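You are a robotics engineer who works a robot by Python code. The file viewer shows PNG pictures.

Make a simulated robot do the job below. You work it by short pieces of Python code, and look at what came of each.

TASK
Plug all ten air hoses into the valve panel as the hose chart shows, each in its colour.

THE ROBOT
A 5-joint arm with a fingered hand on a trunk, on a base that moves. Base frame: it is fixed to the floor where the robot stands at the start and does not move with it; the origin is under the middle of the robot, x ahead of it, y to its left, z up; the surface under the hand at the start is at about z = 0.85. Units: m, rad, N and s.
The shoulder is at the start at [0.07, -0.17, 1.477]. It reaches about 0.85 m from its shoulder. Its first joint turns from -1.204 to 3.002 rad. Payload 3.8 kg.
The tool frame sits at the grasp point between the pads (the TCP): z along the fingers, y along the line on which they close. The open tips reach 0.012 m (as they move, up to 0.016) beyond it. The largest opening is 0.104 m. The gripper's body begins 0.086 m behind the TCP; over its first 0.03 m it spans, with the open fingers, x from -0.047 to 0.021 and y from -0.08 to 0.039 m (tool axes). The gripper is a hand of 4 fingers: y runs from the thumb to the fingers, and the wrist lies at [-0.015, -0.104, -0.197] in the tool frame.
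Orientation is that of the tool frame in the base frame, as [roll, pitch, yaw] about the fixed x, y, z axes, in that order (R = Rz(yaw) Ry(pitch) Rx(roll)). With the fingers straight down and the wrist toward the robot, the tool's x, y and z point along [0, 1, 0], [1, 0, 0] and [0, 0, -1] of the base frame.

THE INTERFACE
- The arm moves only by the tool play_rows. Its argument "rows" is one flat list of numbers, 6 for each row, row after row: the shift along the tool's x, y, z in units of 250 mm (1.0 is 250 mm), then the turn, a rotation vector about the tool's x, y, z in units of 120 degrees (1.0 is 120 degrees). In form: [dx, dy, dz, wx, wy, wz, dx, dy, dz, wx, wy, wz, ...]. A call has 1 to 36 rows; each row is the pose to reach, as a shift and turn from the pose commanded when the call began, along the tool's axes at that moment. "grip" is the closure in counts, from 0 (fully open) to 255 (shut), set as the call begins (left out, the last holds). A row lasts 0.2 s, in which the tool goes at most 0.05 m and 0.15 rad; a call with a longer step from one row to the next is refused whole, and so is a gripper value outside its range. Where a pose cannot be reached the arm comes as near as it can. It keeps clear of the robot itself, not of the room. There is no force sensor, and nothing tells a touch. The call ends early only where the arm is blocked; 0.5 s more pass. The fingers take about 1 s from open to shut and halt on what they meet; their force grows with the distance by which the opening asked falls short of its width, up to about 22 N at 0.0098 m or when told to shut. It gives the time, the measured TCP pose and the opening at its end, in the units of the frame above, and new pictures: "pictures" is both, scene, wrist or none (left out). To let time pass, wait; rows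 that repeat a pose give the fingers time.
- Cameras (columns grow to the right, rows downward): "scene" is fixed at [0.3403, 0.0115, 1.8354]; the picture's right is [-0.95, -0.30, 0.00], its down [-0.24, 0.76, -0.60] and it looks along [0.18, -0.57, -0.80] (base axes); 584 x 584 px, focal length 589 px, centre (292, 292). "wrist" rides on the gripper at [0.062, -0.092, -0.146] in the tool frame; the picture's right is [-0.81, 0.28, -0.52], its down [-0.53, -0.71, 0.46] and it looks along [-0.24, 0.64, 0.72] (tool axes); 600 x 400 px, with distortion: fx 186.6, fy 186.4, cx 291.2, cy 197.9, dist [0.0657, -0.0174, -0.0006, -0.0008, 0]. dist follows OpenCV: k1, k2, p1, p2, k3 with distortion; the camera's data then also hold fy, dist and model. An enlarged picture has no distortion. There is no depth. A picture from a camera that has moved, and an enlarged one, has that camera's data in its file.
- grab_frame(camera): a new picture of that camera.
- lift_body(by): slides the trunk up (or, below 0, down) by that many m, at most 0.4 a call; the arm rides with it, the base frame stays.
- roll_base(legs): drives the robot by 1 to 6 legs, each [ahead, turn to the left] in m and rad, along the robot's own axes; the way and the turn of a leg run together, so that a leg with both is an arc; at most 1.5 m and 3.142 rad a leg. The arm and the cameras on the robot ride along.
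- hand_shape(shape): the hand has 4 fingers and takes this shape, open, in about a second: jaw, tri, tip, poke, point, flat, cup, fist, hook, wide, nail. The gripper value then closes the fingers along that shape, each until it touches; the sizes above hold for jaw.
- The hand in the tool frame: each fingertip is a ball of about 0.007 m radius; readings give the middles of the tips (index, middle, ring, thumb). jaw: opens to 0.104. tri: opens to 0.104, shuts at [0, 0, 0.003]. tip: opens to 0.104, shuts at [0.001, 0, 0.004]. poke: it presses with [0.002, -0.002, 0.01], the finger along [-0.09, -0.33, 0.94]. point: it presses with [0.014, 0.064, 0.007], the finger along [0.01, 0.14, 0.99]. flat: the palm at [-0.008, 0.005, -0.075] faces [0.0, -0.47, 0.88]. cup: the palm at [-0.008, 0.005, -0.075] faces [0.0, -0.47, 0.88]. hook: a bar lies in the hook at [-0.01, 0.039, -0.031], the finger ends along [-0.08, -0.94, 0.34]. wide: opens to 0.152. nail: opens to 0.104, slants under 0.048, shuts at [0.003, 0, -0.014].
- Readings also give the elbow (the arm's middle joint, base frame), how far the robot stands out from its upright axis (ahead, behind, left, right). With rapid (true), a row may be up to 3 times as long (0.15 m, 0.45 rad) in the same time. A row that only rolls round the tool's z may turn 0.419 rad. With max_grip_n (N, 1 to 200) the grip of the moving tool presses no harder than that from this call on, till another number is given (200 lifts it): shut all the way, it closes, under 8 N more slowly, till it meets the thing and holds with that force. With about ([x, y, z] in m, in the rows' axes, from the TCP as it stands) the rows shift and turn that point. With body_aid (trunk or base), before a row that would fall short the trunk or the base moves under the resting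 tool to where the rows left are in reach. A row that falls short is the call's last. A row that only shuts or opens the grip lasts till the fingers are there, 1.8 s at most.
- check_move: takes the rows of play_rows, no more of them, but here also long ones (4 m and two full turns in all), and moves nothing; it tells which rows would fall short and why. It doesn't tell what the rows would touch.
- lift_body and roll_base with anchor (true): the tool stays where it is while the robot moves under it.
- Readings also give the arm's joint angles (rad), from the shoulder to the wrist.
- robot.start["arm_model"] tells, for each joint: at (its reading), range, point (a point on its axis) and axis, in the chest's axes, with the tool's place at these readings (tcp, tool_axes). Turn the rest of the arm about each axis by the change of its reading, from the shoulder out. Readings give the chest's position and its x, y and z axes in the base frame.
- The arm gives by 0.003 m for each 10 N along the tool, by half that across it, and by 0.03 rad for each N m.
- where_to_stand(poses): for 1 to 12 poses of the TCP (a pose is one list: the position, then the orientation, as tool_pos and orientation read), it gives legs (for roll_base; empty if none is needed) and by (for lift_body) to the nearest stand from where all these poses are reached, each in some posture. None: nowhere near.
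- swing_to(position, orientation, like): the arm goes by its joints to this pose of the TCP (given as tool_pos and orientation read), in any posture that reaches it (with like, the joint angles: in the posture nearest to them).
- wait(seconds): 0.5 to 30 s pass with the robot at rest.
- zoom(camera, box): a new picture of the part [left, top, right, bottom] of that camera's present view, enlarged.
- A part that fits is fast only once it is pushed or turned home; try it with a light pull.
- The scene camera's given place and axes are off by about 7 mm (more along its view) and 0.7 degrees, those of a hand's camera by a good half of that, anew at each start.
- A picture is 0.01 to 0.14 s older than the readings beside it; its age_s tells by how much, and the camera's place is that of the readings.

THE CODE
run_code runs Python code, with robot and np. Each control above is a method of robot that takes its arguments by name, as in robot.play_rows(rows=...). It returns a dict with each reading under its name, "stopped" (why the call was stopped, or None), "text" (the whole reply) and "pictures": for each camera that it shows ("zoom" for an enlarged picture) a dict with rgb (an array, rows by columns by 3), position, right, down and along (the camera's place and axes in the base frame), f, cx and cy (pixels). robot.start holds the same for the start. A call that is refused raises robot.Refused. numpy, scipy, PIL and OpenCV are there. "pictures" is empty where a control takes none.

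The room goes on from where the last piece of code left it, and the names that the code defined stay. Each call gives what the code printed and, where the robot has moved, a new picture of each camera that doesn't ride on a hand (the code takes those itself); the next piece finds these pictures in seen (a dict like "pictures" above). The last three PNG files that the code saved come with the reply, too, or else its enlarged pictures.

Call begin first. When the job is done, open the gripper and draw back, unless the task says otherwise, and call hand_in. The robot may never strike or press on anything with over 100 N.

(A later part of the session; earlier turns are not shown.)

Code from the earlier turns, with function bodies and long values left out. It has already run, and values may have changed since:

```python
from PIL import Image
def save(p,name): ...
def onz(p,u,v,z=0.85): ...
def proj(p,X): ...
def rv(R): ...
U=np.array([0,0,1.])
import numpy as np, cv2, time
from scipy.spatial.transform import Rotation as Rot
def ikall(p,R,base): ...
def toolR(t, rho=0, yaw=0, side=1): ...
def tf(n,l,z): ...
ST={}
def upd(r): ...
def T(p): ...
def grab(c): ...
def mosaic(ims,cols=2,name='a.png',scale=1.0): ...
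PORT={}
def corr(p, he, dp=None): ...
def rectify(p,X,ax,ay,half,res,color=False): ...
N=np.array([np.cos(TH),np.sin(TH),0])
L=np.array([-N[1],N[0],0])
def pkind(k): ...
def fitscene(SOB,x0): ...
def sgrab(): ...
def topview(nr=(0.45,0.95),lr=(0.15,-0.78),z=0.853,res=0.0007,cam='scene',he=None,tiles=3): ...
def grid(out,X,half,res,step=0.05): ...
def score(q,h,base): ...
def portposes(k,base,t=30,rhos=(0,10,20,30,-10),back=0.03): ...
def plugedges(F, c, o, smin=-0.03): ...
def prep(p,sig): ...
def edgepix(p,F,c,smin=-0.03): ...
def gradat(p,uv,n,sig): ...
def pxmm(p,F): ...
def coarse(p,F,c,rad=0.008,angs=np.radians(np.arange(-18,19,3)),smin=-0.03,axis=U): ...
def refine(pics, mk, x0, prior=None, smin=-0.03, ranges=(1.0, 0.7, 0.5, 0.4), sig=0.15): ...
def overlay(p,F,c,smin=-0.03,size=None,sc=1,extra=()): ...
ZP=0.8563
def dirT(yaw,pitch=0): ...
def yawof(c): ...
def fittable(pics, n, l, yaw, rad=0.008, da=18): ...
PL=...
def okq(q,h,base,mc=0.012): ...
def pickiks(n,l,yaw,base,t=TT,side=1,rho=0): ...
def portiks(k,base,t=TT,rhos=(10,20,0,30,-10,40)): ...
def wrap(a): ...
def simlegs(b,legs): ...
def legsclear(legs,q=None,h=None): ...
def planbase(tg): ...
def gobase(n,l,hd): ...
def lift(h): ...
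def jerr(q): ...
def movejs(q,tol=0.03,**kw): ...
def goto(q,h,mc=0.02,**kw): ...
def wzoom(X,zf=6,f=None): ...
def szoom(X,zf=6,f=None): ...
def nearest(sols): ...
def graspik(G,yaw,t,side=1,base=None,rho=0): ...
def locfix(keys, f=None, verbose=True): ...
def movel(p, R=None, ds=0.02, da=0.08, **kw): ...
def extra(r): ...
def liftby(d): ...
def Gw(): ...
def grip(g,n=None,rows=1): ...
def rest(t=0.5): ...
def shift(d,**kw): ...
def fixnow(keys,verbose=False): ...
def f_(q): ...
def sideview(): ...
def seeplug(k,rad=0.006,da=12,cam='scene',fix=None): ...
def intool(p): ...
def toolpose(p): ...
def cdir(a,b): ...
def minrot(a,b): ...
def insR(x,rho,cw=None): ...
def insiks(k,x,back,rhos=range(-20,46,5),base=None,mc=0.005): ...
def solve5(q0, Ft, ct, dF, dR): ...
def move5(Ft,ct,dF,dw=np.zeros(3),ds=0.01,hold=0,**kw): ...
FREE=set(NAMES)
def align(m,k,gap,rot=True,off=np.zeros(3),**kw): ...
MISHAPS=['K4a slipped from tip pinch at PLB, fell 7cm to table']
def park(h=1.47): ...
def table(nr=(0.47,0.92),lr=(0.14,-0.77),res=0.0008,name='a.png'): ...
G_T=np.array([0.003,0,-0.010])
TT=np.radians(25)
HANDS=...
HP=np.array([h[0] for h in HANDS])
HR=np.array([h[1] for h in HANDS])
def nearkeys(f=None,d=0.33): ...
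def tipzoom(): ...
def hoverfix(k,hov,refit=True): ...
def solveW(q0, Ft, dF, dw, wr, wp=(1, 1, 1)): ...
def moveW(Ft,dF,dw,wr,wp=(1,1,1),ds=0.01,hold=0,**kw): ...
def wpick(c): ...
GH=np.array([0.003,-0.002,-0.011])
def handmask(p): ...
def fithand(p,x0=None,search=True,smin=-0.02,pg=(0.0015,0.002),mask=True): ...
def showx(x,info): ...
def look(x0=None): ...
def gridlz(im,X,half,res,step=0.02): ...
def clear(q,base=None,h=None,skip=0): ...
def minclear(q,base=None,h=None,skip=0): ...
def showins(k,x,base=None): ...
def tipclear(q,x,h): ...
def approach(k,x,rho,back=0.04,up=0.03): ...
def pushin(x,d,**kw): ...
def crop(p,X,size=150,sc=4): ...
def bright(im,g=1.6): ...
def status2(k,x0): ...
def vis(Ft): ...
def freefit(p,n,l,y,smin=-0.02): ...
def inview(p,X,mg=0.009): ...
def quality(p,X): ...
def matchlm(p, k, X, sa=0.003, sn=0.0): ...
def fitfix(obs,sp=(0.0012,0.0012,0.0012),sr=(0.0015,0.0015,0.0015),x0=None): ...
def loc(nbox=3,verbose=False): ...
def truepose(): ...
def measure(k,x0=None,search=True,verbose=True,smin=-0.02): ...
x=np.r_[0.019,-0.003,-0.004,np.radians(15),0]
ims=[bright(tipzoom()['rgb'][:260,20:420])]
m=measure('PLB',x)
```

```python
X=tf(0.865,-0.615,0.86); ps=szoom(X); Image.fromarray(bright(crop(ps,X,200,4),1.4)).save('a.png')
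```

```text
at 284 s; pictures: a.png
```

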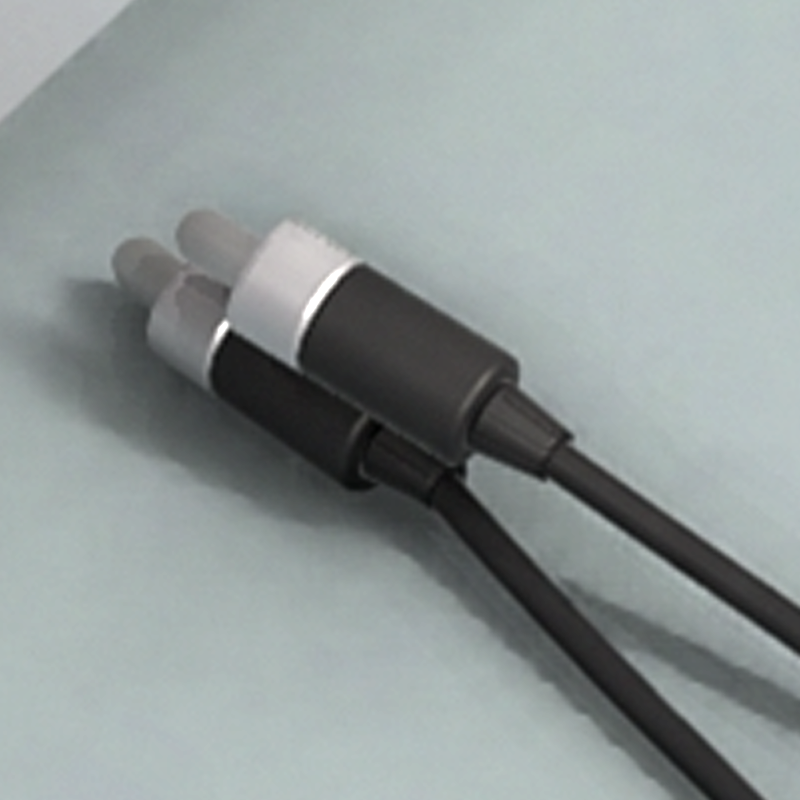

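```python
BODY=[([-0.012,-0.015,-0.1],0.038),([-0.012,-0.05,-0.125],0.04),([0.061,-0.103,-0.155],0.022),([0.03,-0.085,-0.15],0.015),([-0.015,-0.075,-0.16],0.045),([-0.015,-0.104,-0.197],0.052)]
SHP={'nail':dict(G=[0.003,0,-0.010],GH=[0.003,-0.002,-0.011],H=HANDS[:9],mask=[(250,205),(268,160),(300,140),(345,142),(380,175),(380,396),(220,396)],smin=-0.02),
 'tip':dict(G=[0.001,0,0.004],GH=[0.001,-0.001,0.004],H=[([0.001,0.014,0.004],0.009),([0.001,-0.014,0.004],0.009),([0.001,0.025,-0.01],0.009),([0.001,-0.026,-0.016],0.01),([-0.018,0.015,-0.033],0.014),([0,0.033,-0.035],0.014),([0,-0.034,-0.047],0.015),([-0.015,0.022,-0.065],0.028),([0,-0.035,-0.075],0.024)],mask=[(212,215),(225,190),(255,178),(275,165),(385,165),(385,396),(205,396)],smin=-0.0125)}
def setshape(s,move=True):
    global G_T,GH,HP,HR,CUR
    CUR=SHP[s]; G_T=np.array(CUR['G']); GH=np.array(CUR['GH']); H=CUR['H']+BODY
    HP=np.array([h[0] for h in H]); HR=np.array([h[1] for h in H])
    if move and ST['r']['shape']!=s: upd(robot.hand_shape(shape=s))
def handmask(p):
    m=np.ones(p['rgb'].shape[:2],np.uint8); cv2.fillPoly(m,[np.array(CUR['mask'])],0); m[:,385:]=0; return m
setshape('tip'); grip(198,200); TT=np.radians(32)
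# upper plug from the scene picture, assuming it rests on the lower one
ZP0=ZP; ZP=0.8675
Xs=onz(ps,*(proj(ps,X)[0]+(np.array([405,365])-400)/4),ZP); F,c,info=fittable([ps],Xs@N,Xs@L,-3,0.003,12); ZP=ZP0
print(T(F),np.degrees(yawof(c)),info['rms'],info['used'])
G=F-0.017*c; q,h=graspik(G,yawof(c),TT); print(q,h,minclear(q,None,h,4))
q2,h2=graspik(G-0.03*c,yawof(c),TT); goto(q2,h2+0.03); rest()
fx,li=loc(); pw=corr(wzoom(G),np.zeros(6),fx)
x_,info=refine([ps,pw],lambda x:[(tf(*x[:3]),dirT(x[3],x[4]))]*2,np.r_[T(F),yawof(c),0],ranges=(2,1.2,0.7,0.5,0.4))
print(x_[:3],np.degrees(x_[3:]),info['rms'],info['used'],li['n'],li['sd'])
F,c=tf(*x_[:3]),dirT(*x_[3:])
mosaic([overlay(ps,F,c,size=400,sc=2.5),overlay(pw,F,c,size=400,sc=1.5)],2,'a.png')
```

```text
[ 0.8795 -0.6141  0.8675] -2.8465861905114083 [0.19199624128475318] [0.8358743230832286]
[ 0.1487  0.8093  0.9753 -0.9429  2.1418] 1.3499051334310408 ('table', 0.025)
[ 0.8801 -0.6133  0.8687] [2.6271 8.1233] [0.16537380340803345, 0.13355164007620546] [0.8797243999239932, 0.9132762052664516] 12 6.108860675834311e-05
at 293 s; pictures: scene, a.png
```

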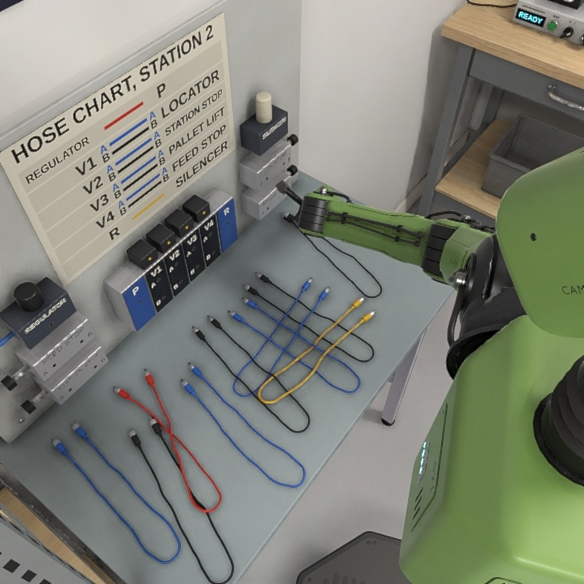

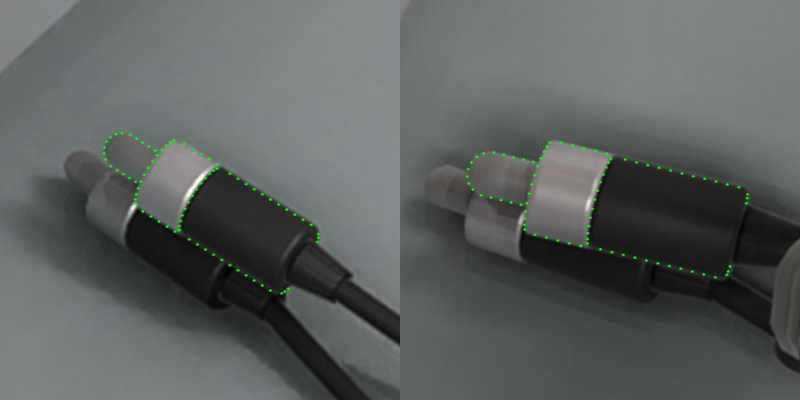

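```python
ps=szoom(G); res_=[]
for pit in (-4,0,4,8):
    for dz in (-0.002,0,0.002):
        v=F-pw['position']; v/=np.linalg.norm(v); F0=F+v*dz/v[2]
        x_,info=refine([ps,pw],lambda x:[(tf(*x[:3]),dirT(x[3],x[4]))]*2,np.r_[T(F0),np.radians(-3+pit*0.7),np.radians(pit)],ranges=(1.2,0.7,0.5,0.4,0.4))
        res_.append((sum(info['rms'])-0.3*sum(info['used']),x_,info))
res_.sort(key=lambda a:a[0])
for s,x_,info in res_[:5]: print(x_[:3],np.degrees(x_[3:]),np.round(info['rms'],3),np.round(info['used'],2))
x_=res_[0][1]; F,c=tf(*x_[:3]),dirT(*x_[3:])
mosaic([overlay(ps,F,c,size=500,sc=3),overlay(pw,F,c,size=500,sc=2)],2,'a.png')
```

```text
[ 0.8801 -0.6133  0.8687] [2.8903 8.4663] [0.175 0.123] [0.77 0.89]
[ 0.8801 -0.6133  0.8687] [2.8876 8.4651] [0.175 0.122] [0.77 0.89]
[ 0.8801 -0.6133  0.8687] [2.8874 8.4636] [0.175 0.122] [0.77 0.89]
[ 0.8801 -0.6133  0.8687] [2.8969 8.4821] [0.176 0.122] [0.77 0.89]
[ 0.8801 -0.6133  0.8687] [2.8895 8.4547] [0.175 0.124] [0.77 0.89]
at 293 s; pictures: a.png
```

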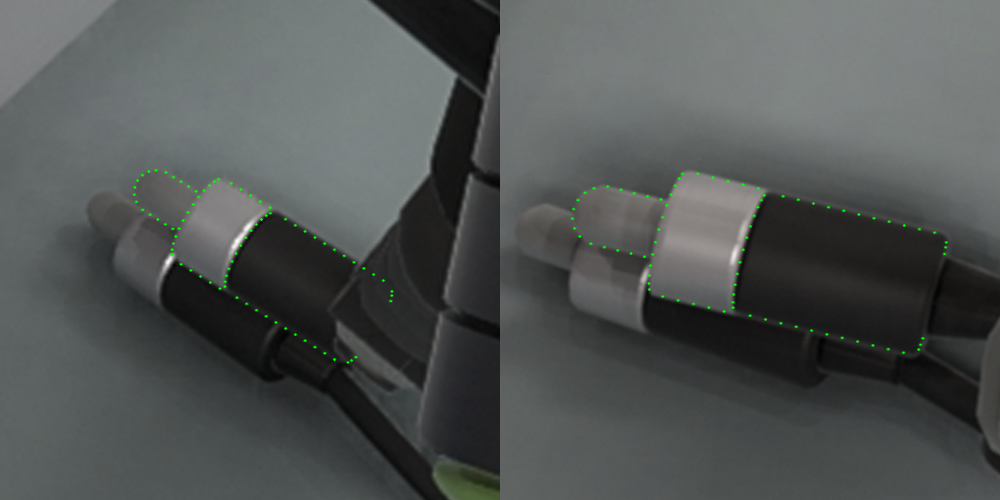

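```python
def servoG(G,R,tol=0.0004,n=4,wr=None,verbose=True):
    for i in range(n):
        pw,tp,tR=truepose(); d=G-(tp+tR@G_T); dw=rv(R@tR.T)
        if verbose: print('  err',(T(d)*1000).round(1),np.degrees(T(dw)).round(1),'n',ST['li']['n'])
        if np.linalg.norm(d)<tol or i==n-1: return pw,tp,tR
        moveW(G_T,d,dw,wpick(np.cross(U,R[:,1])) if wr is None else wr); rest()
G=F-0.016*c; R=insR(np.r_[0,0,0,TT,0],0,c)
q,h=nearest([s for s in ikall(G-R@G_T,R,ST['base']) if s[1]>1]); print(q,h,minclear(q,None,h,4))
lift(h+0.025); movejs(q,ds=0.01); rest()
servoG(G+0.015*U,R,n=1); liftby(G[2]-0.0005-Gw()[2]); rest()
pw,tp,tR=servoG(G-0.0003*U,R); ims=[overlay(pw,F,c)]
grip(255,5); rest(); print(ST['w'],ST['r']['fingertips'])
x,im=look(np.r_[tR.T@(F-tp),TT,0]); ims.append(tipzoom())
mosaic(ims,2,'a.png')
```

```text
[-0.0316  0.8927  1.1363 -0.8173  2.3135] 1.3219054369984202 ('table', 0.018)
  err [ 3.3 -3.2 -4.7] [-0.5 -0.4 -0. ] n 8
  err [ 2.4 -3.3 -0.4] [-0.5 -0.4 -0. ] n 7
  err [1.4 0.  0.1] [-0.1 -0.7  0. ] n 7
  err [-0.2  0.7 -0.1] [ 0.3 -1.1 -0.4] n 8
  err [-0.7 -0.3  0.3] [-0.2 -0.8  0. ] n 8
0.0001 [[0.002, 0.0022, 0.0037], [-0.0086, -0.0037, -0.0537], [-0.0252, -0.0065, -0.0621], [0.0002, -0.0074, 0.0031]]
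  F [11.5 -6.2 13.7] pitch 39.4 side -1.1 grip at -14.4 off y -4.9 out 0.8 rms 0.16 used 0.40 sd [0.4 0.9 1.6 0.9 0.7]
at 303 s; pictures: scene, a.png
```

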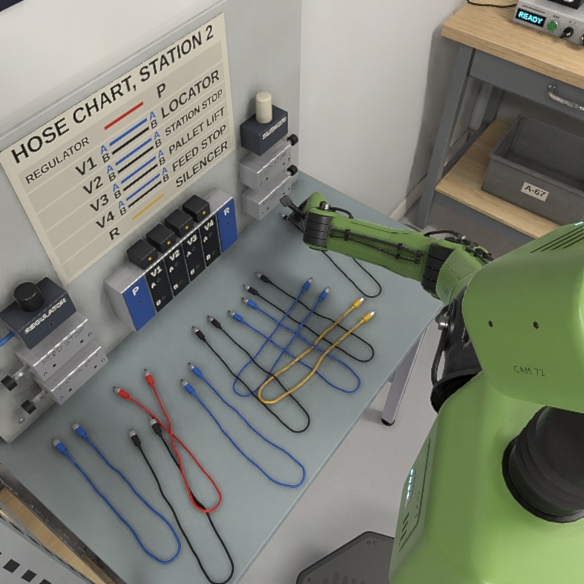

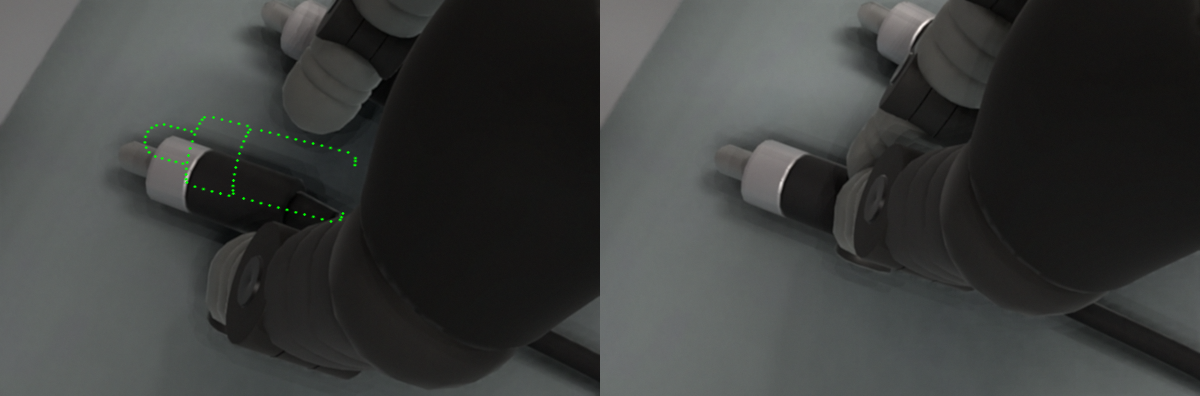

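```python
grip(198,200); liftby(0.03); moveW(G_T,-0.05*N,np.zeros(3),wpick(N)); park()
def showplugs(keys,rad=0.012,da=21):
    ims=[seeplug(k,rad,da)[2] for k in keys]; return ims
_=table(nr=(0.47,0.93),lr=(-0.3,-0.77),res=0.0008)
```

```text
at 313 s; pictures: scene, a.png
```

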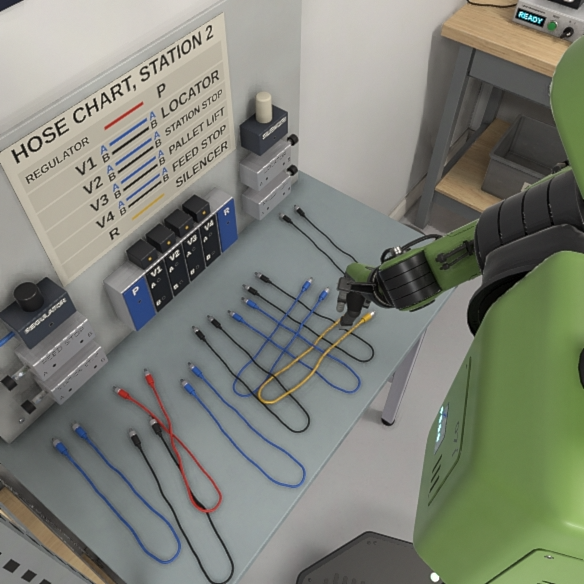

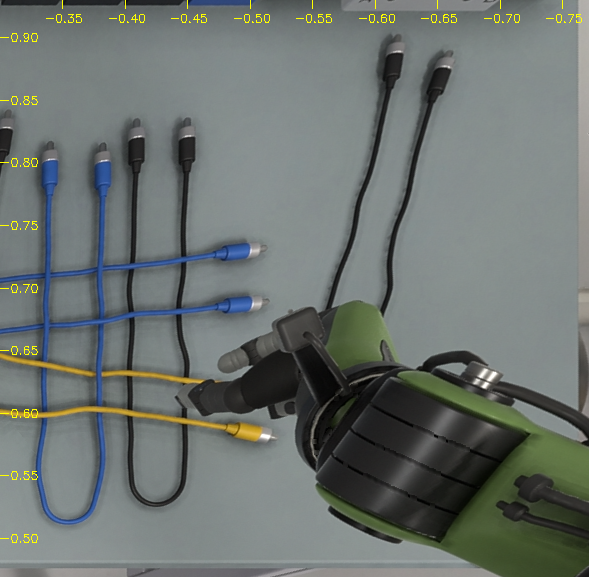

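```python
lib11=r'''
def gz(shape,t):
    # height of the grasp centre when the nails just touch the table
    return 0.85+(0.004*np.cos(t)+0.0043*np.sin(t) if shape=='nail' else 0.0083*np.cos(t)+0.0045*np.sin(t))
def pick(k,t,sg=0.017,press=0.002,force=5,side=1,opening=None,refit=True,up=0.012,ims=None,rho=0,hov=0.045):
    shape=ST['r']['shape']; n,l,y=PL[k]; t=np.radians(t); c=dirT(np.radians(y)); F=tf(n,l,ZP)+0.017*c
    z0=gz(shape,t); G=F-sg*c; G[2]=z0
    q,h=graspik(G,np.radians(y),t,side,rho=rho); print('pick',k,q.round(2),round(h,3),minclear(q,None,h,4),minclear(q,None,h+hov,4))
    assert minclear(q,None,h,9)[1]>0.006 and minclear(q,None,h+hov,4)[1]>0.006 and h+hov<1.487
    goto(q,h+hov,mc=0.012,grip=opening or (198 if shape=='tip' else 200),max_grip_n=200)
    liftby(z0+0.016-Gw()[2]); rest()
    for it in range(3):
        pw,tp,tR=truepose()
        if refit and it==0 and side==1:
            pw['smin']=-0.016 if shape=='nail' else -0.009
            x,info=refine([pw],lambda x:[(tf(x[0],x[1],ZP),dirT(x[2]))],[F@N,F@L,np.radians(y)],lambda x:np.array([(x[2]-np.radians(y))/0.015,(x[0]-F@N)/0.002,(x[1]-F@L)/0.002]),ranges=(1.8,1,0.6,0.4))
            print('  refit',((x[:2]-T(F)[:2])*1000).round(1),round(np.degrees(x[2])-y,1),'rms %.2f used %.2f'%(info['rms'][0],info['used'][0]))
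            if info['used'][0]>0.55: F,c=tf(x[0],x[1],ZP),dirT(x[2])
            elif ims is not None: ims.append(overlay(pw,F,c,-0.016)[:300,50:450])
        G=F-sg*c; G[2]=z0-press; d=G-(tp+tR@G_T); dw=rv(toolR(t,rho,yawof(c),side)@tR.T)
        print('  err',(T(d)*1000).round(1),np.degrees(T(dw)).round(1),'loc',ST['li']['n'])
        if (np.linalg.norm(d[:2])<0.0009 and abs(dw@c)<0.025 and abs(dw[2])<0.04) or it==2: break
        moveW(G_T,d*[1,1,0],dw,wpick(c),(1,1,0.3)); rest()
    liftby(d[2]); rest()
    pw,tp,tR=truepose(); d=G-(tp+tR@G_T); print('  down',(T(d)*1000).round(1),np.array(ST['r']['fingertips'])[[0,3]].round(4).tolist())
    if d[2]<-0.0025 and press<0.003: liftby(d[2]+0.001); rest()
    if ims is not None: ims.append(overlay(pw,F,c,-0.016)[:300,50:450])
    grip(255,force); rest(); w0=ST['w']
    liftby(up+press); rest(); print('  width',w0,ST['w'])
    ST['x0']=np.r_[GH+sg*np.array([side*np.cos(t),0,np.sin(t)]),t,0]
    return ST['w']>0.0012
def look(x0=None,search=True):
    p=intool(tipzoom()); x,info=fithand(p,ST['x0'] if x0 is None else x0,search,CUR['smin']); showx(x,info); p['rgb']=bright(p['rgb'],1.3)
    return x,overlay(p,x[:3],cdir(*x[3:]),CUR['smin'])[:300,50:450]
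def carry(G,R,zmin=0.868,steps=None,ds=0.015):
    # low move of the grasp centre to G,R, arm and trunk by turns
    G0=Gw(); R0_=ST['R']; w=rv(R@R0_.T); ns=steps or int(max(np.linalg.norm(G-G0)/0.05,np.linalg.norm(w)/0.3))+1
    for s in np.linspace(0,1,ns+1)[1:]:
        Gs=G0+(G-G0)*s; Rs=Rot.from_rotvec(w*s).as_matrix()@R0_
        q,h=nearest([a for a in ikall(Gs-Rs@G_T,Rs,ST['base']) if a[1]>0.95]); assert np.abs(q-ST['q']).max()<0.9 and h<1.487
        hm=max(h,ST['cp'][2]); c=min(min(clear(ST['q']+(q-ST['q'])*u,None,hm,4).values()) for u in np.linspace(0,1,6)); assert c>0.005,c
        if h>ST['cp'][2]: lift(h); movejs(q,ds=ds,da=0.08)
        else: movejs(q,ds=ds,da=0.08); lift(h)
def place(k,n,l,yaw,t,side=1,sg=0.017,hz=0.014,opening=205):
    shape=ST['r']['shape']; t=np.radians(t); z0=gz(shape,t); c=dirT(np.radians(yaw))
    G=tf(n,l,z0+hz)+(0.017-sg)*c; carry(G,toolR(t,0,np.radians(yaw),side)); rest()
    liftby(z0+0.0005-Gw()[2]); grip(opening); liftby(0.04); PL[k]=(n,l,yaw)
'''
exec(lib11)
PL['K4a']=(0.871,-0.612,-7); PL['K4b']=(0.86,-0.647,-17)
ims=showplugs(['K4a','K4b'])
ok=pick('K4a',33,ims=ims); print(ok)
if ok:
    x,im=look(); ims.append(im)
    place('K4a',0.80,-0.565,-12,30)
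mosaic(ims,3,'a.png')
```

```text
K4a scene [ 0.8745 -0.6113 -8.8236] [0.12] [0.91]
K4b scene [  0.8629  -0.6477 -20.0397] [0.1] [0.89]
pick K4a [ 0.19  0.83  1.06 -1.12  2.19] 1.301 ('table', 0.016) ('cylR', 0.018)
  refit [ 0.3 -0. ] -0.4 rms 0.10 used 0.90
  err [  1.7  -0.1 -18.9] [ 0.1 -0.1 -0.5] loc 6
  err [ -0.6  -0.3 -18.7] [-0.1 -0.1 -0.6] loc 6
  down [-1.4 -0.2 -2.8] [[0.0001, 0.0182, 0.0043], [0.0003, -0.019, 0.0034]]
  width 0.0073 0.0027
True
  F [11.8 -1.8 14.6] pitch 34.6 side -3.2 grip at -14.9 off y 0.1 out 2.6 rms 0.05 used 0.67 sd [0.3 0.6 1.  1.2 0.8]
at 338 s; pictures: scene, a.png
```

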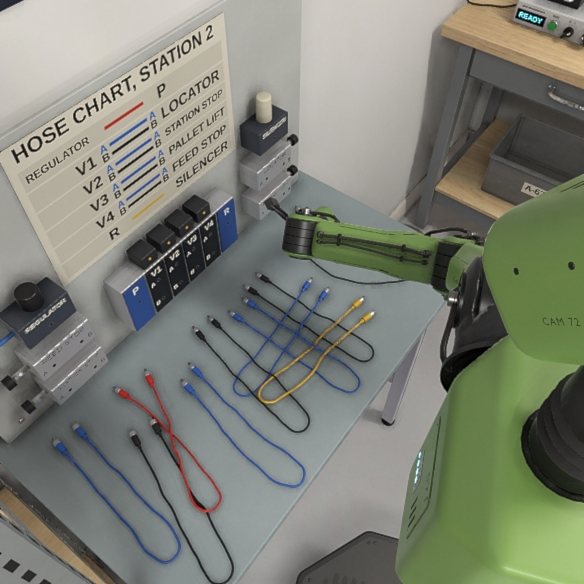

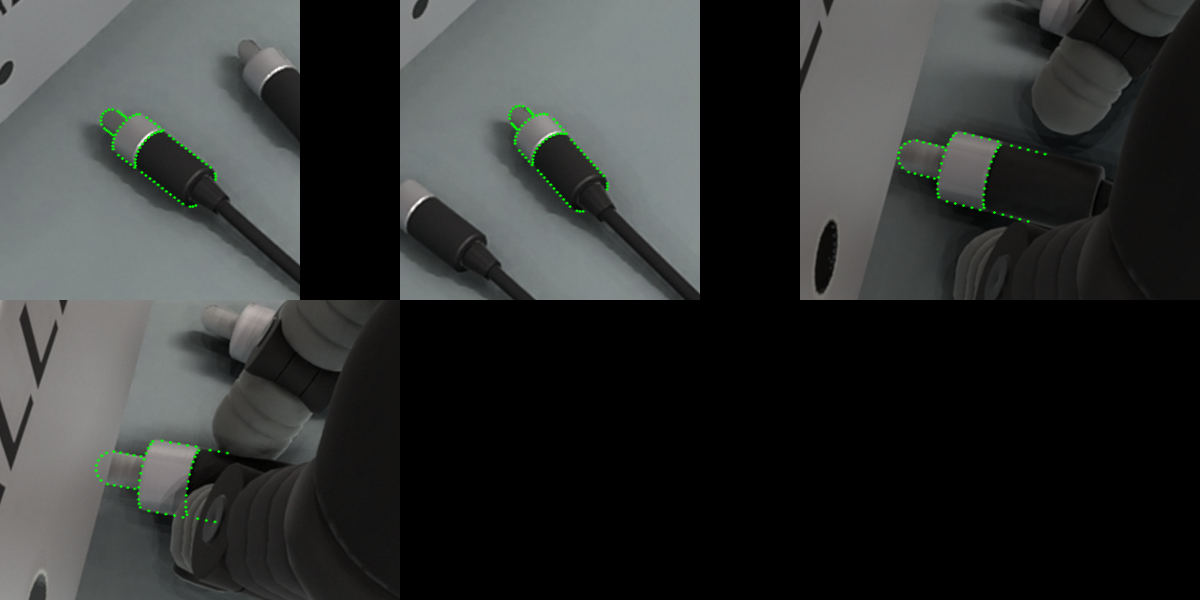

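```python
def wfind(k,t=20,rad=0.012,da=21,move=True):
    n,l,y=PL[k]; c=dirT(np.radians(y))
    if move:
        q,h=graspik(tf(n,l,0.86)-0.04*c,np.radians(y),np.radians(t)); goto(q,h+0.035,mc=0.012); rest()
    fx,li=loc(); return seeplug(k,rad,da,'wrist',fx)[2]
def drop(opening=205):
    # set the held plug straight down and let go
    t=np.arcsin(abs(ST['R'][2,0])); liftby(gz(ST['r']['shape'],t)+0.0003-Gw()[2]); grip(opening,200); liftby(0.03)
setshape('nail'); grip(200,200)
ims=[]
for t,pr in ((19,0.005),(8,0.005)):
    wfind('K4a',t)
    ok=pick('K4a',t,sg=0.016,press=pr,up=0.008)
    x,im=look(); ims.append(im)
    for fn in (10,200):
        grip(255,fn); rest(1); print(fn,ST['w']); x,im=look(x)
    ims.append(im); drop()
mosaic(ims,2,'a.png')
```

```text
K4a wrist [  0.8077  -0.5565 -20.4693] [0.21] [0.36]
pick K4a [ 0.22  0.73  1.15 -1.53  2.2 ] 1.318 ('table', 0.008) ('isl', 0.016)
  refit [-0.4  0.6] -6.1 rms 0.24 used 0.30
  err [ -0.2   1.3 -21.8] [-0.   0.1  0.1] loc 7
  err [ -0.4   0.1 -22.7] [-0.1  0.1  0.1] loc 7
  down [-1.1 -0.4 -4. ] [[0.0023, 0.0188, -0.0138], [0.0031, -0.0178, -0.0156]]
  width 0.0034 0.0019
  F [17.6 -1.7 -6.9] pitch 0.8 side 1.1 grip at -14.6 off y 0.0 out 3.9 rms 0.18 used 0.46 sd [0.3 0.5 0.8 2.2 1.5]
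10 0.0018
  F [17.4 -4.7 -8.9] pitch 12.8 side -10.4 grip at -14.7 off y -0.0 out -1.1 rms 0.16 used 0.34 sd [0.3 0.5 0.8 2.  1.3]
200 0.0
  F [16.  -3.6 -7.1] pitch 7.6 side -1.1 grip at -13.4 off y -1.3 out 2.1 rms 0.15 used 0.34 sd [0.3 0.7 1.  2.4 1.7]
K4a wrist [ 0.8168 -0.5581 -7.3622] [0.16] [0.54]
Traceback (most recent call last):
  File "code64", line 13, in <module>
    ok=pick('K4a',t,sg=0.016,press=pr,up=0.008)
ValueError: min() iterable argument is empty
at 366 s; pictures: scene, 828_zoom.png, 829_zoom.png, 831_zoom.png
```

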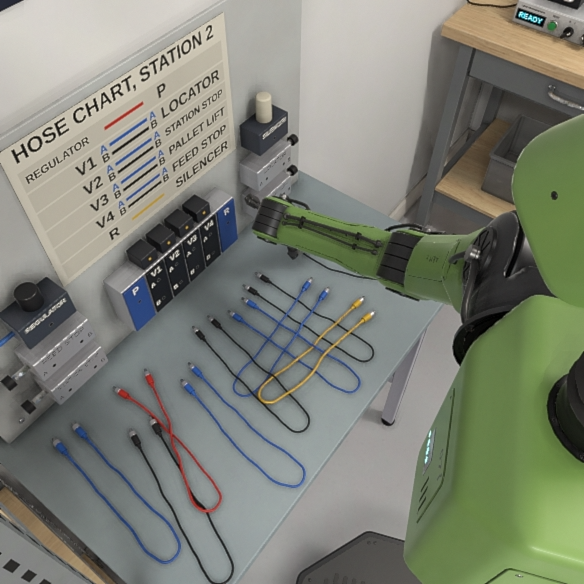

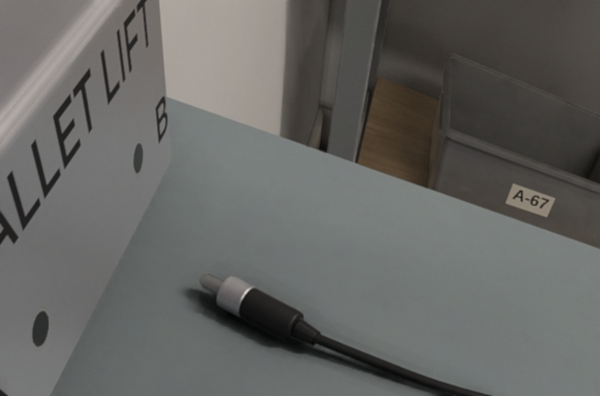

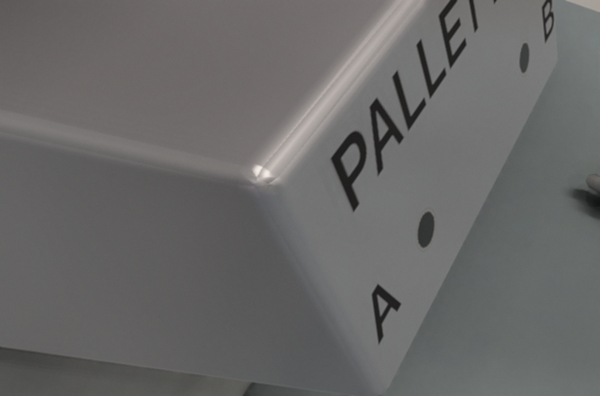

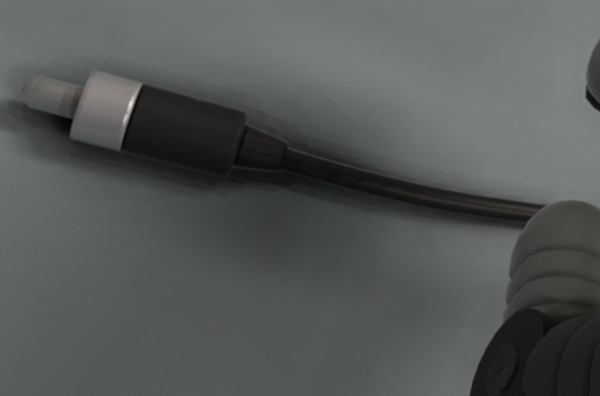

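```python
lib12=r'''
def colmaps(im):
    I=im.astype(np.float32)+1; r,g,b=I[...,0],I[...,1],I[...,2]; v=I.mean(2); ok=im.sum(2)>0
    bg=np.percentile(v[ok],60) if ok.any() else 100
    sg=lambda a:np.clip(a,0,1)*ok
    M={'B':sg((b/r-1.3)/0.4),'R':sg((r/g-1.4)/0.5),'Y':sg((g/b-1.3)/0.4)*(r>g),'K':sg((0.6*bg-v)/(0.15*bg))*(np.abs(b/r-1)<0.3)*(r/g<1.3)}
    ring=sg((r/g-0.955)/0.04)*sg((1.25-r/g)/0.1)*sg((v-0.55*bg)/(0.2*bg))*(np.abs(b/g-1)<0.2)
    return M,ring
def detect(p,col,n,l,rad=0.05,yaws=range(-180,180,8),top=1,res=0.0007):
    X=tf(n,l,ZP+0.002); im=rectify(p,X,-L,-N,(rad+0.025,rad+0.025),res,True); M,ring=colmaps(im); B=M[col]
    k=int(0.024/res); gx,gy=np.meshgrid(np.arange(-k,k+1)*res,np.arange(-k,k+1)*res); best=np.full(B.shape,-9.);by=np.zeros(B.shape)
    for y in yaws:
        a=np.radians(y); s=-gy*np.cos(a)-gx*np.sin(a); w=np.abs(-gx*np.cos(a)+gy*np.sin(a))
        nm=lambda m:(m/m.sum()).astype(np.float32)
        body=nm((np.abs(s)<0.008)&(w<0.0048)); rg=nm((s>0.0105)&(s<0.016)&(w<0.0048)); side=nm((np.abs(s)<0.008)&(w>0.008)&(w<0.011)); tail=nm((s<-0.01)&(s>-0.017)&(w<0.0025))
        sc=cv2.filter2D(B.astype(np.float32),-1,body-0.6*side-0.6*rg+0.4*tail)+cv2.filter2D(ring.astype(np.float32),-1,0.7*rg-0.3*side)
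        m=sc>best; best[m]=sc[m]; by[m]=y
    out=[]; c0=B.shape[0]//2; gx,gy=np.meshgrid(np.arange(B.shape[1])-c0,np.arange(B.shape[0])-c0); best[np.hypot(gx,gy)*res>rad]=-9
    for i in range(top):
        j,i_=np.unravel_index(best.argmax(),best.shape); out.append((n-(j-c0)*res,l-(i_-c0)*res,by[j,i_],float(best[j,i_])))
        best[np.hypot(gx-(i_-c0),gy-(j-c0))*res<0.011]=-9
    return out
def seeplug(k,rad=0.03,cam='scene',fix=None,dy=180,need=0.6):
    n,l,y=PL[k]; X=tf(n,l,ZP)
    zm=(lambda X,z:szoom(X,z)) if cam=='scene' else (lambda X,z:corr(wzoom(X,z),np.zeros(6),np.zeros(6) if fix is None else fix))
    p=zm(X,6 if (cam=='scene' and rad<0.06) else 3)
    ds=[d for d in detect(p,k[0],n,l,rad,range(int(y-dy),int(y+dy),8),3) if d[3]>1.1]
    assert ds,'plug %s not found'%k
    bs=max(d[3] for d in ds); d=min([d for d in ds if d[3]>bs-0.35],key=lambda d:np.hypot(d[0]-n,d[1]-l))
    p=zm(tf(d[0],d[1],ZP),6); F,c,info=fittable([p],*d[:3],0.004,12); G=F-0.017*c
    print(k,cam,'(%.4f,%.4f,%.1f)'%(G@N,G@L,np.degrees(yawof(c))),'det %.2f rms %.2f used %.2f'%(d[3],info['rms'][0],info['used'][0]))
    im=overlay(p,F,c,size=300,sc=1.5 if cam=='scene' else 1); ST['lastim']=im
    assert info['used'][0]>need,'poor fit'
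    PL[k]=(G@N,G@L,np.degrees(yawof(c))); return F,c,im
def wfind(k,t=20,rad=0.04,move=True,**kw):
    n,l,y=PL[k]; c=dirT(np.radians(y))
    if move:
        q,h=graspik(tf(n,l,0.86)-0.05*c,np.radians(y),np.radians(t)); goto(q,h+0.035,mc=0.012); rest()
    fx,li=loc(); return seeplug(k,rad,'wrist',fx,**kw)[2]
'''
exec(lib12)
lib11=lib11.replace("            elif ims is not None: ims.append(overlay(pw,F,c,-0.016)[:300,50:450])","            else:\n                Image.fromarray(overlay(pw,F,c,-0.016)).save('a.png'); raise Exception('plug not where expected')")
exec(lib11)
PL['K4a']=(0.83,-0.56,-5); ims=[wfind('K4a',move=False)]
park(); ims.append(seeplug('K4a')[2]); ims.append(seeplug('K4b')[2]); ims.append(topview((0.47,0.93),(-0.3,-0.77),res=0.0012))
mosaic(ims,4,'a.png')
```

```text
K4a wrist (0.8248,-0.5591,-7.9) det 1.90 rms 0.09 used 0.95
K4a scene (0.8246,-0.5590,-8.0) det 1.80 rms 0.12 used 0.90
K4b scene (0.8592,-0.6467,-20.2) det 1.80 rms 0.11 used 0.91
at 372 s; pictures: scene, a.png
```

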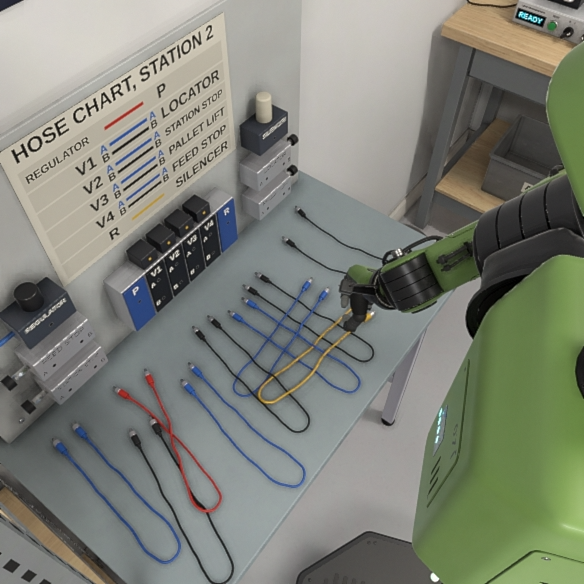

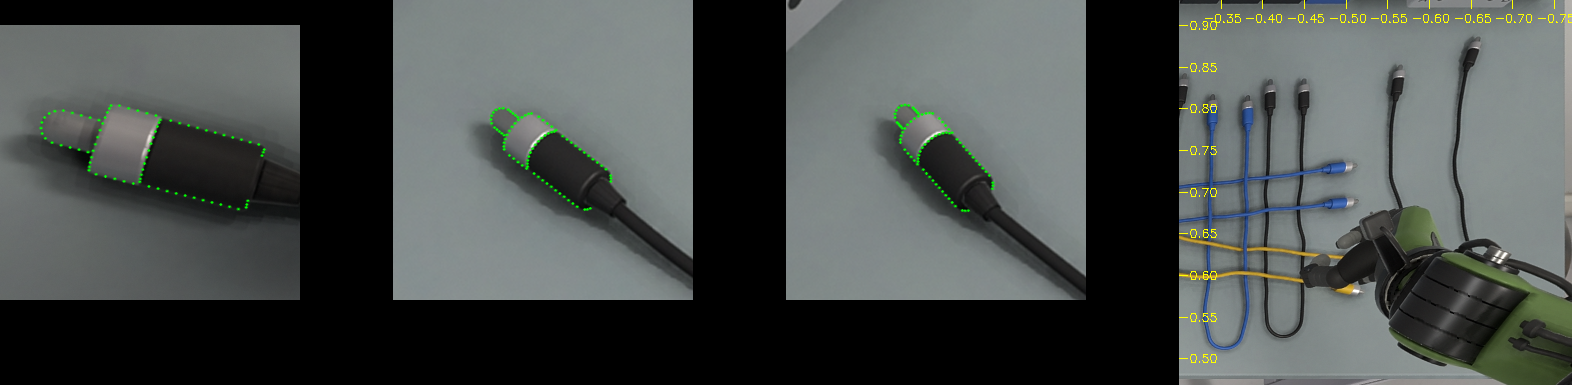

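```python
ims=[]
ok=pick('K4a',20,sg=0.016,press=0.004,up=0.008,ims=ims)
x,im=look(); ims.append(im)
for fn in (10,200):
    grip(255,fn); rest(1); print(fn,ST['w'],np.array(ST['r']['fingertips'])[[0,3]].tolist()); x,im=look(x)
ims.append(im)
mosaic(ims,3,'a.png')
```

```text
pick K4a [ 0.17  0.73  1.12 -1.31  2.07] 1.337 ('table', 0.008) ('isl', 0.023)
  refit [0.1 0.1] -0.4 rms 0.08 used 0.94
  err [ -1.3  -1.7 -21.1] [-0.1  0.1 -0.6] loc 7
  err [  0.1   0.2 -21.3] [-0.   0.1 -0. ] loc 7
  down [-0.6  0.1 -3.4] [[0.0017, 0.0191, -0.014], [0.0016, -0.0183, -0.0146]]
  width 0.0093 0.0078
  F [18.2 -2.8 -7.3] pitch 21.2 side -2.3 grip at -15.5 off y -0.1 out -2.1 rms 0.07 used 0.84 sd [0.2 0.4 0.6 0.7 0.5]
10 0.0065 [[0.004, 0.0089, -0.0126], [0.0034, -0.0131, -0.0155]]
  F [18.2 -3.7 -6.8] pitch 21.3 side -4.1 grip at -15.8 off y -0.6 out -1.6 rms 0.06 used 0.83 sd [0.2 0.4 0.6 0.7 0.5]
200 0.0056 [[0.0042, 0.0078, -0.0138], [0.0034, -0.0131, -0.0155]]
  F [18.4 -3.4 -6.9] pitch 20.0 side -3.4 grip at -16.0 off y -0.4 out -1.4 rms 0.06 used 0.84 sd [0.2 0.4 0.6 0.7 0.5]
at 388 s; pictures: scene, a.png
```

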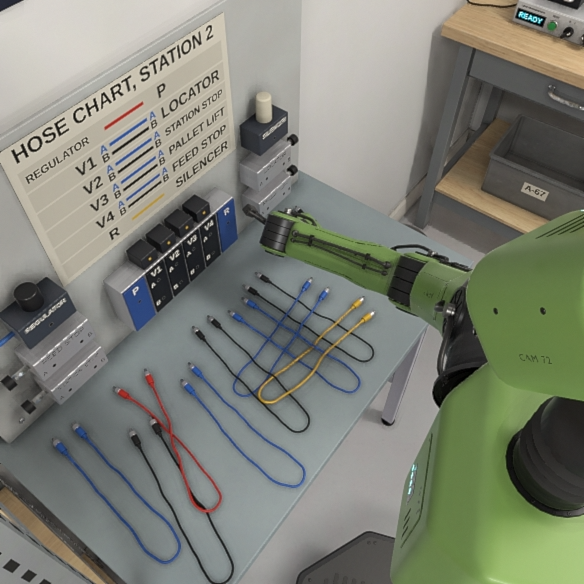

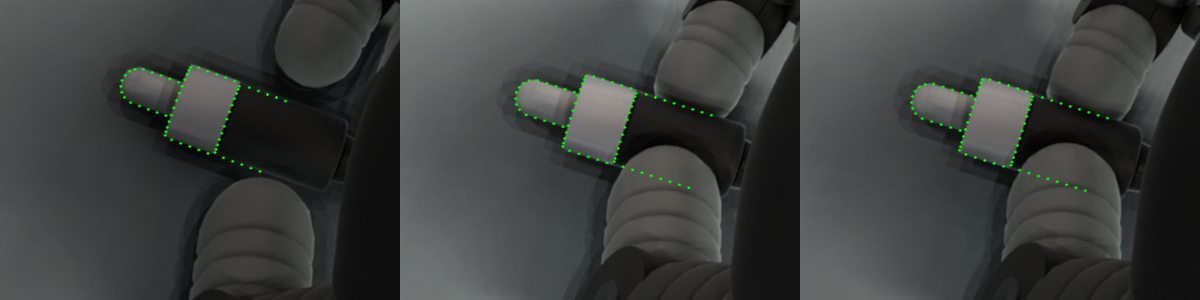

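```python
XH=x; showins('PLB',XH)
def lineup(k,x,gaps=(0.012,0.003),tol=0.00035,ims=None):
    m=measure(k,x)
    for g in gaps:
        align(m,k,g); m=measure(k,m['x'])
    for i in range(3):
        e=T(m['tip']-PORT[k])
        if np.hypot(e[1],e[2])<tol and np.linalg.norm(np.cross(m['c'],N))<0.025: break
        align(m,k,gaps[-1]); m=measure(k,m['x'])
    if ims is not None: ims.append(m['im'])
    return m
approach('PLB',XH,-5); ims=[]
m=lineup('PLB',XH,ims=ims); mosaic(ims,1,'a.png')
```

```text
PLB -15 [ 0.63  1.1   1.44 -1.84  1.5 ] 1.03 ('table', -0.001)
PLB -15 [ 0.31  1.01  1.36 -1.6   1.79] 1.186 ('isl', 0.0)
PLB -10 [ 0.28  0.92  1.19 -1.42  1.85] 1.27 ('cylR', 0.014)
PLB -5 [ 0.32  0.84  0.98 -1.24  1.87] 1.338 ('cylR', 0.014)
PLB 0 [ 0.42  0.77  0.7  -1.02  1.84] 1.396 ('sil', 0.005)
approach: h 1.338 via 1.369 clear 0.020 lift clear 0.015 tip n max 0.854 z 0.895..0.959 l -0.614..-0.559
tip [-29.7  -0.8   1.1] F [-38.7  -0.5   0.9] yaw -2.2 pit 1.2 | hand: t 19.0 s -0.8 at -16.6 y -0.2 out -0.9 rms 0.09 u 0.75 w 4.9 | loc n13 sd 0.05 fix 1.9
tip [-11.4   0.    0.6] F [-20.4   0.    0.6] yaw 0.1 pit 0.4 | hand: t 18.8 s -1.1 at -16.6 y -0.3 out -1.2 rms 0.11 u 0.72 w 4.9 | loc n13 sd 0.05 fix 0.8
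tip [-2.8  0.4  0.5] F [-11.8   0.3   0.6] yaw 0.5 pit -0.3 | hand: t 18.9 s -1.4 at -16.6 y -0.1 out -1.0 rms 0.11 u 0.72 w 4.9 | loc n9 sd 0.07 fix 0.8
tip [-2.5 -0.2 -0.9] F [-11.5  -0.2  -0.9] yaw -0.0 pit 0.0 | hand: t 19.0 s -1.4 at -16.6 y 0.1 out -0.8 rms 0.10 u 0.72 w 4.9 | loc n10 sd 0.07 fix 1.3
tip [-3.8 -0.8  0.1] F [-12.8  -0.7   0.1] yaw -0.4 pit -0.0 | hand: t 19.0 s -1.1 at -16.6 y 0.0 out -0.6 rms 0.12 u 0.71 w 4.9 | loc n10 sd 0.07 fix 0.7
tip [-2.8  0.1 -0.8] F [-11.8   0.   -0.9] yaw 0.4 pit 0.2 | hand: t 18.7 s -1.4 at -16.6 y 0.0 out -0.8 rms 0.10 u 0.71 w 4.9 | loc n10 sd 0.07 fix 0.3
at 399 s; pictures: scene, a.png
```

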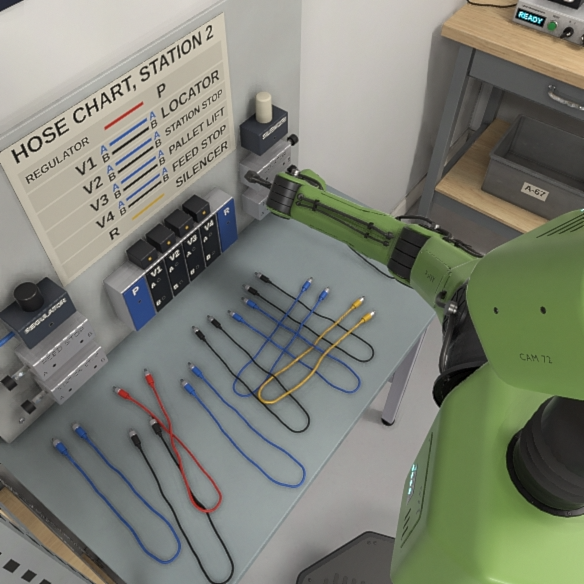

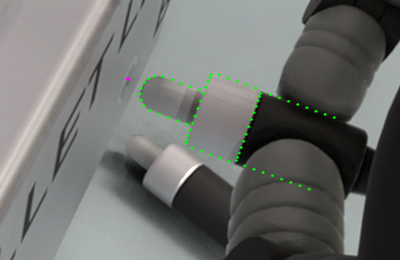

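```python
_pe=plugedges; DROP=set()
def plugedges(F,c,o,smin=-0.03):
    P,Q,G=_pe(F,c,o,smin)
    if DROP:
        m=~np.isin(G,list(DROP)); return P[m],Q[m],G[m]
    return P,Q,G
def engaged(k,x0):
    global DROP
    pw,tp,tR=truepose(); p=intool(pw); p['mask']=handmask(p); DROP={2,6}
    try:
        best=None; c=cdir(*x0[3:])
        for ds in (0,-0.0015,-0.003,0.0015):
            x,info=fithand(p,np.r_[x0[:3]+ds*c,x0[3:]],False,CUR['smin']); s=info['used'][0]-2*info['rms'][0]
            if best is None or s>best[0]: best=(s,x,info)
        s,x,info=best; F=tp+tR@x[:3]; c=tR@cdir(*x[3:]); cc=cdir(*x[3:]); d=GH-x[:3]; s=d@cc; off=s*cc-d
        print('F',(T(F-PORT[k])*1000).round(1),'yaw %.1f pit %.1f'%(np.degrees(yawof(c)),np.degrees(np.arcsin(c[2]))),'G',(T(tp+tR@GH-PORT[k])*1000).round(1),
          '| t %.1f s %.1f at %.1f y %.1f out %.1f rms %.2f u %.2f w %.1f'%(*np.degrees(x[3:5]),s*1000,off[1]*1000,off@np.cross(cc,[0,1,0])*1000,info['rms'][0],info['used'][0],ST['w']*1000),'| loc',ST['li']['n'])
        q=dict(pw); q['rgb']=bright(pw['rgb'],1.3); im=overlay(q,F,c,CUR['smin'],extra=[PORT[k]])[:260,20:420]
    finally: DROP=set()
    return dict(x=x,F=F,c=c,im=im,tp=tp,tR=tR,out=off@np.cross(cc,[0,1,0]),at=s)
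FREE.discard('PLB'); x=m['x']; x0=x.copy(); ims=[]
for d in (0.0045*N+0.0005*U,0.003*N,0.003*N):
    pushin(x0,d); e=engaged('PLB',x); x=e['x']; ims.append(e['im'])
    if e['out']>0.001 or ST['w']<0.003: break
mosaic(ims,3,'a.png')
```

```text
F [-8.1  1.1  0.6] yaw 0.8 pit 2.6 G [-24.6   0.5  -1.2] | t 16.7 s -1.5 at -16.6 y -0.2 out -1.1 rms 0.11 u 0.67 w 4.8 | loc 10
F [-7.   1.   0.5] yaw -0.2 pit 3.6 G [-22.6   0.7  -1.3] | t 15.6 s -0.4 at -15.7 y -0.3 out -0.8 rms 0.11 u 0.71 w 4.8 | loc 9
F [-5.6  1.4  1. ] yaw 0.3 pit 4.2 G [-20.8   0.4  -1.5] | t 14.9 s -0.7 at -15.4 y -0.8 out -1.5 rms 0.09 u 0.73 w 4.8 | loc 6
at 404 s; pictures: scene, a.png
```

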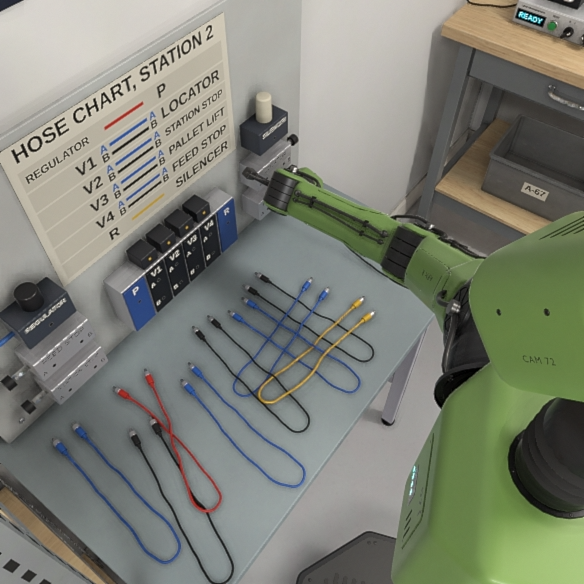

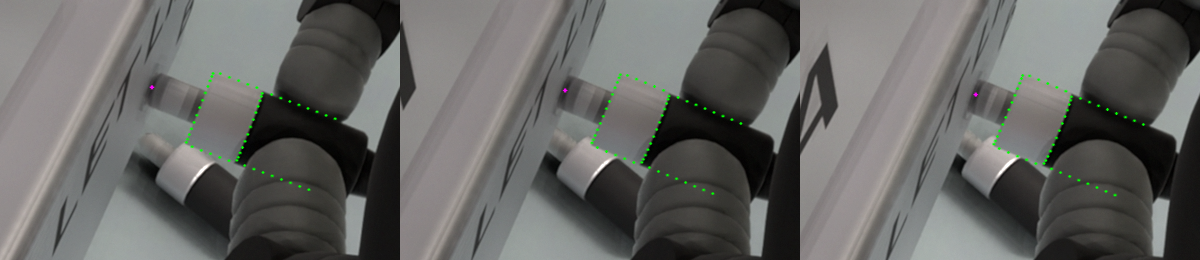

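```python
ims=[]
ct=cdir(*x[3:]); move5(x[:3]+0.009*ct,ct,np.zeros(3),rv(minrot(e['c'],N))); rest()
e=engaged('PLB',x); x=e['x']; ims.append(e['im'])
pushin(x,0.003*N); e=engaged('PLB',x); x=e['x']; ims.append(e['im'])
mosaic(ims,3,'a.png',1.5)
```

```text
F [-5.6  2.   1. ] yaw -0.9 pit -0.3 G [-20.7   1.9   0.2] | t 15.3 s -0.0 at -15.1 y -0.3 out -0.9 rms 0.09 u 0.72 w 4.8 | loc 0
F [-4.6  1.5  1.5] yaw 0.5 pit 1.9 G [-19.4   0.3  -0.5] | t 12.9 s -1.2 at -14.9 y -0.8 out -1.6 rms 0.11 u 0.69 w 4.8 | loc 0
at 406 s; pictures: scene, a.png
```

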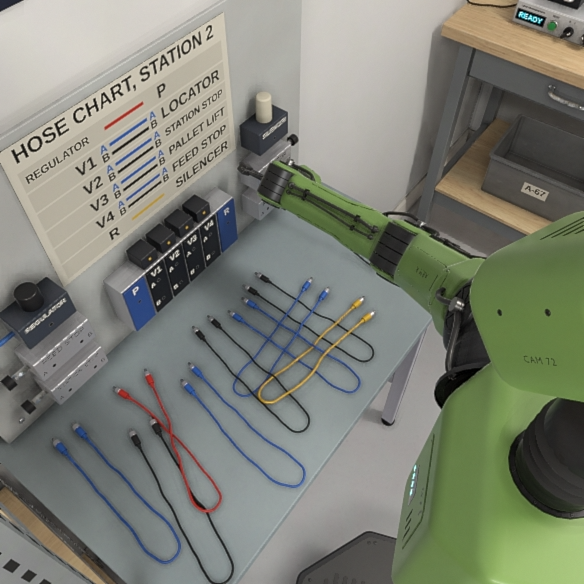

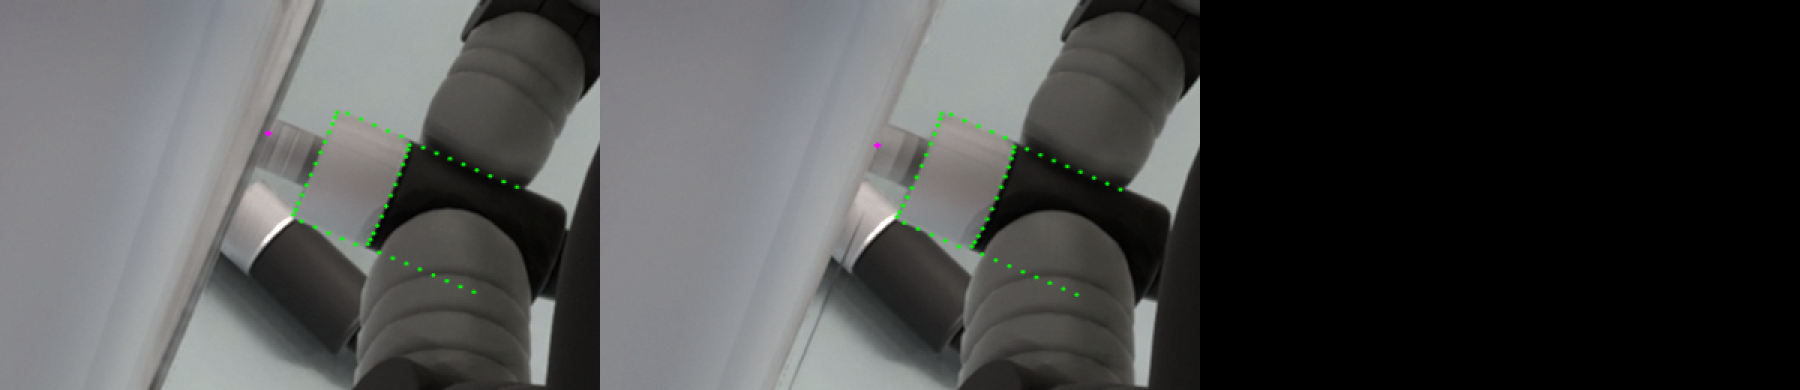

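```python
ims=[]
for i in range(2):
    ct=cdir(*x[3:]); move5(x[:3]+0.009*ct,ct,0.003*N,rv(minrot(e['c'],N))*0.5,ds=0.002); rest()
    e=engaged('PLB',x); x=e['x']; ims.append(e['im']); print(np.array(ST['r']['fingertips'])[[0,3]].tolist(),T(ST['p']),minclear(ST['q'],skip=4))
mosaic(ims,3,'a.png',1.5); save(grab('wrist'),'b.png')
```

```text
F [-5.8 -0.8 -2.9] yaw -4.1 pit -11.2 G [-16.1  -0.1  -0.8] | t 25.5 s 2.0 at -10.6 y -0.0 out 0.1 rms 0.06 u 0.17 w 4.6 | loc 0
[[0.0042, 0.0075, -0.0138], [0.0008, -0.0121, -0.015]] [ 0.8678 -0.6174  0.9155] ('cylR', 0.011)
F [-1.7  1.2  1.1] yaw 1.2 pit 3.9 G [-14.7   0.1  -1.3] | t 15.6 s -0.2 at -13.1 y -0.6 out -1.5 rms 0.07 u 0.72 w 5.1 | loc 5
[[0.0042, 0.0075, -0.0138], [0.0021, -0.0121, -0.0154]] [ 0.8714 -0.6174  0.9131] ('cylR', 0.015)
at 409 s; pictures: scene, a.png, b.png
```

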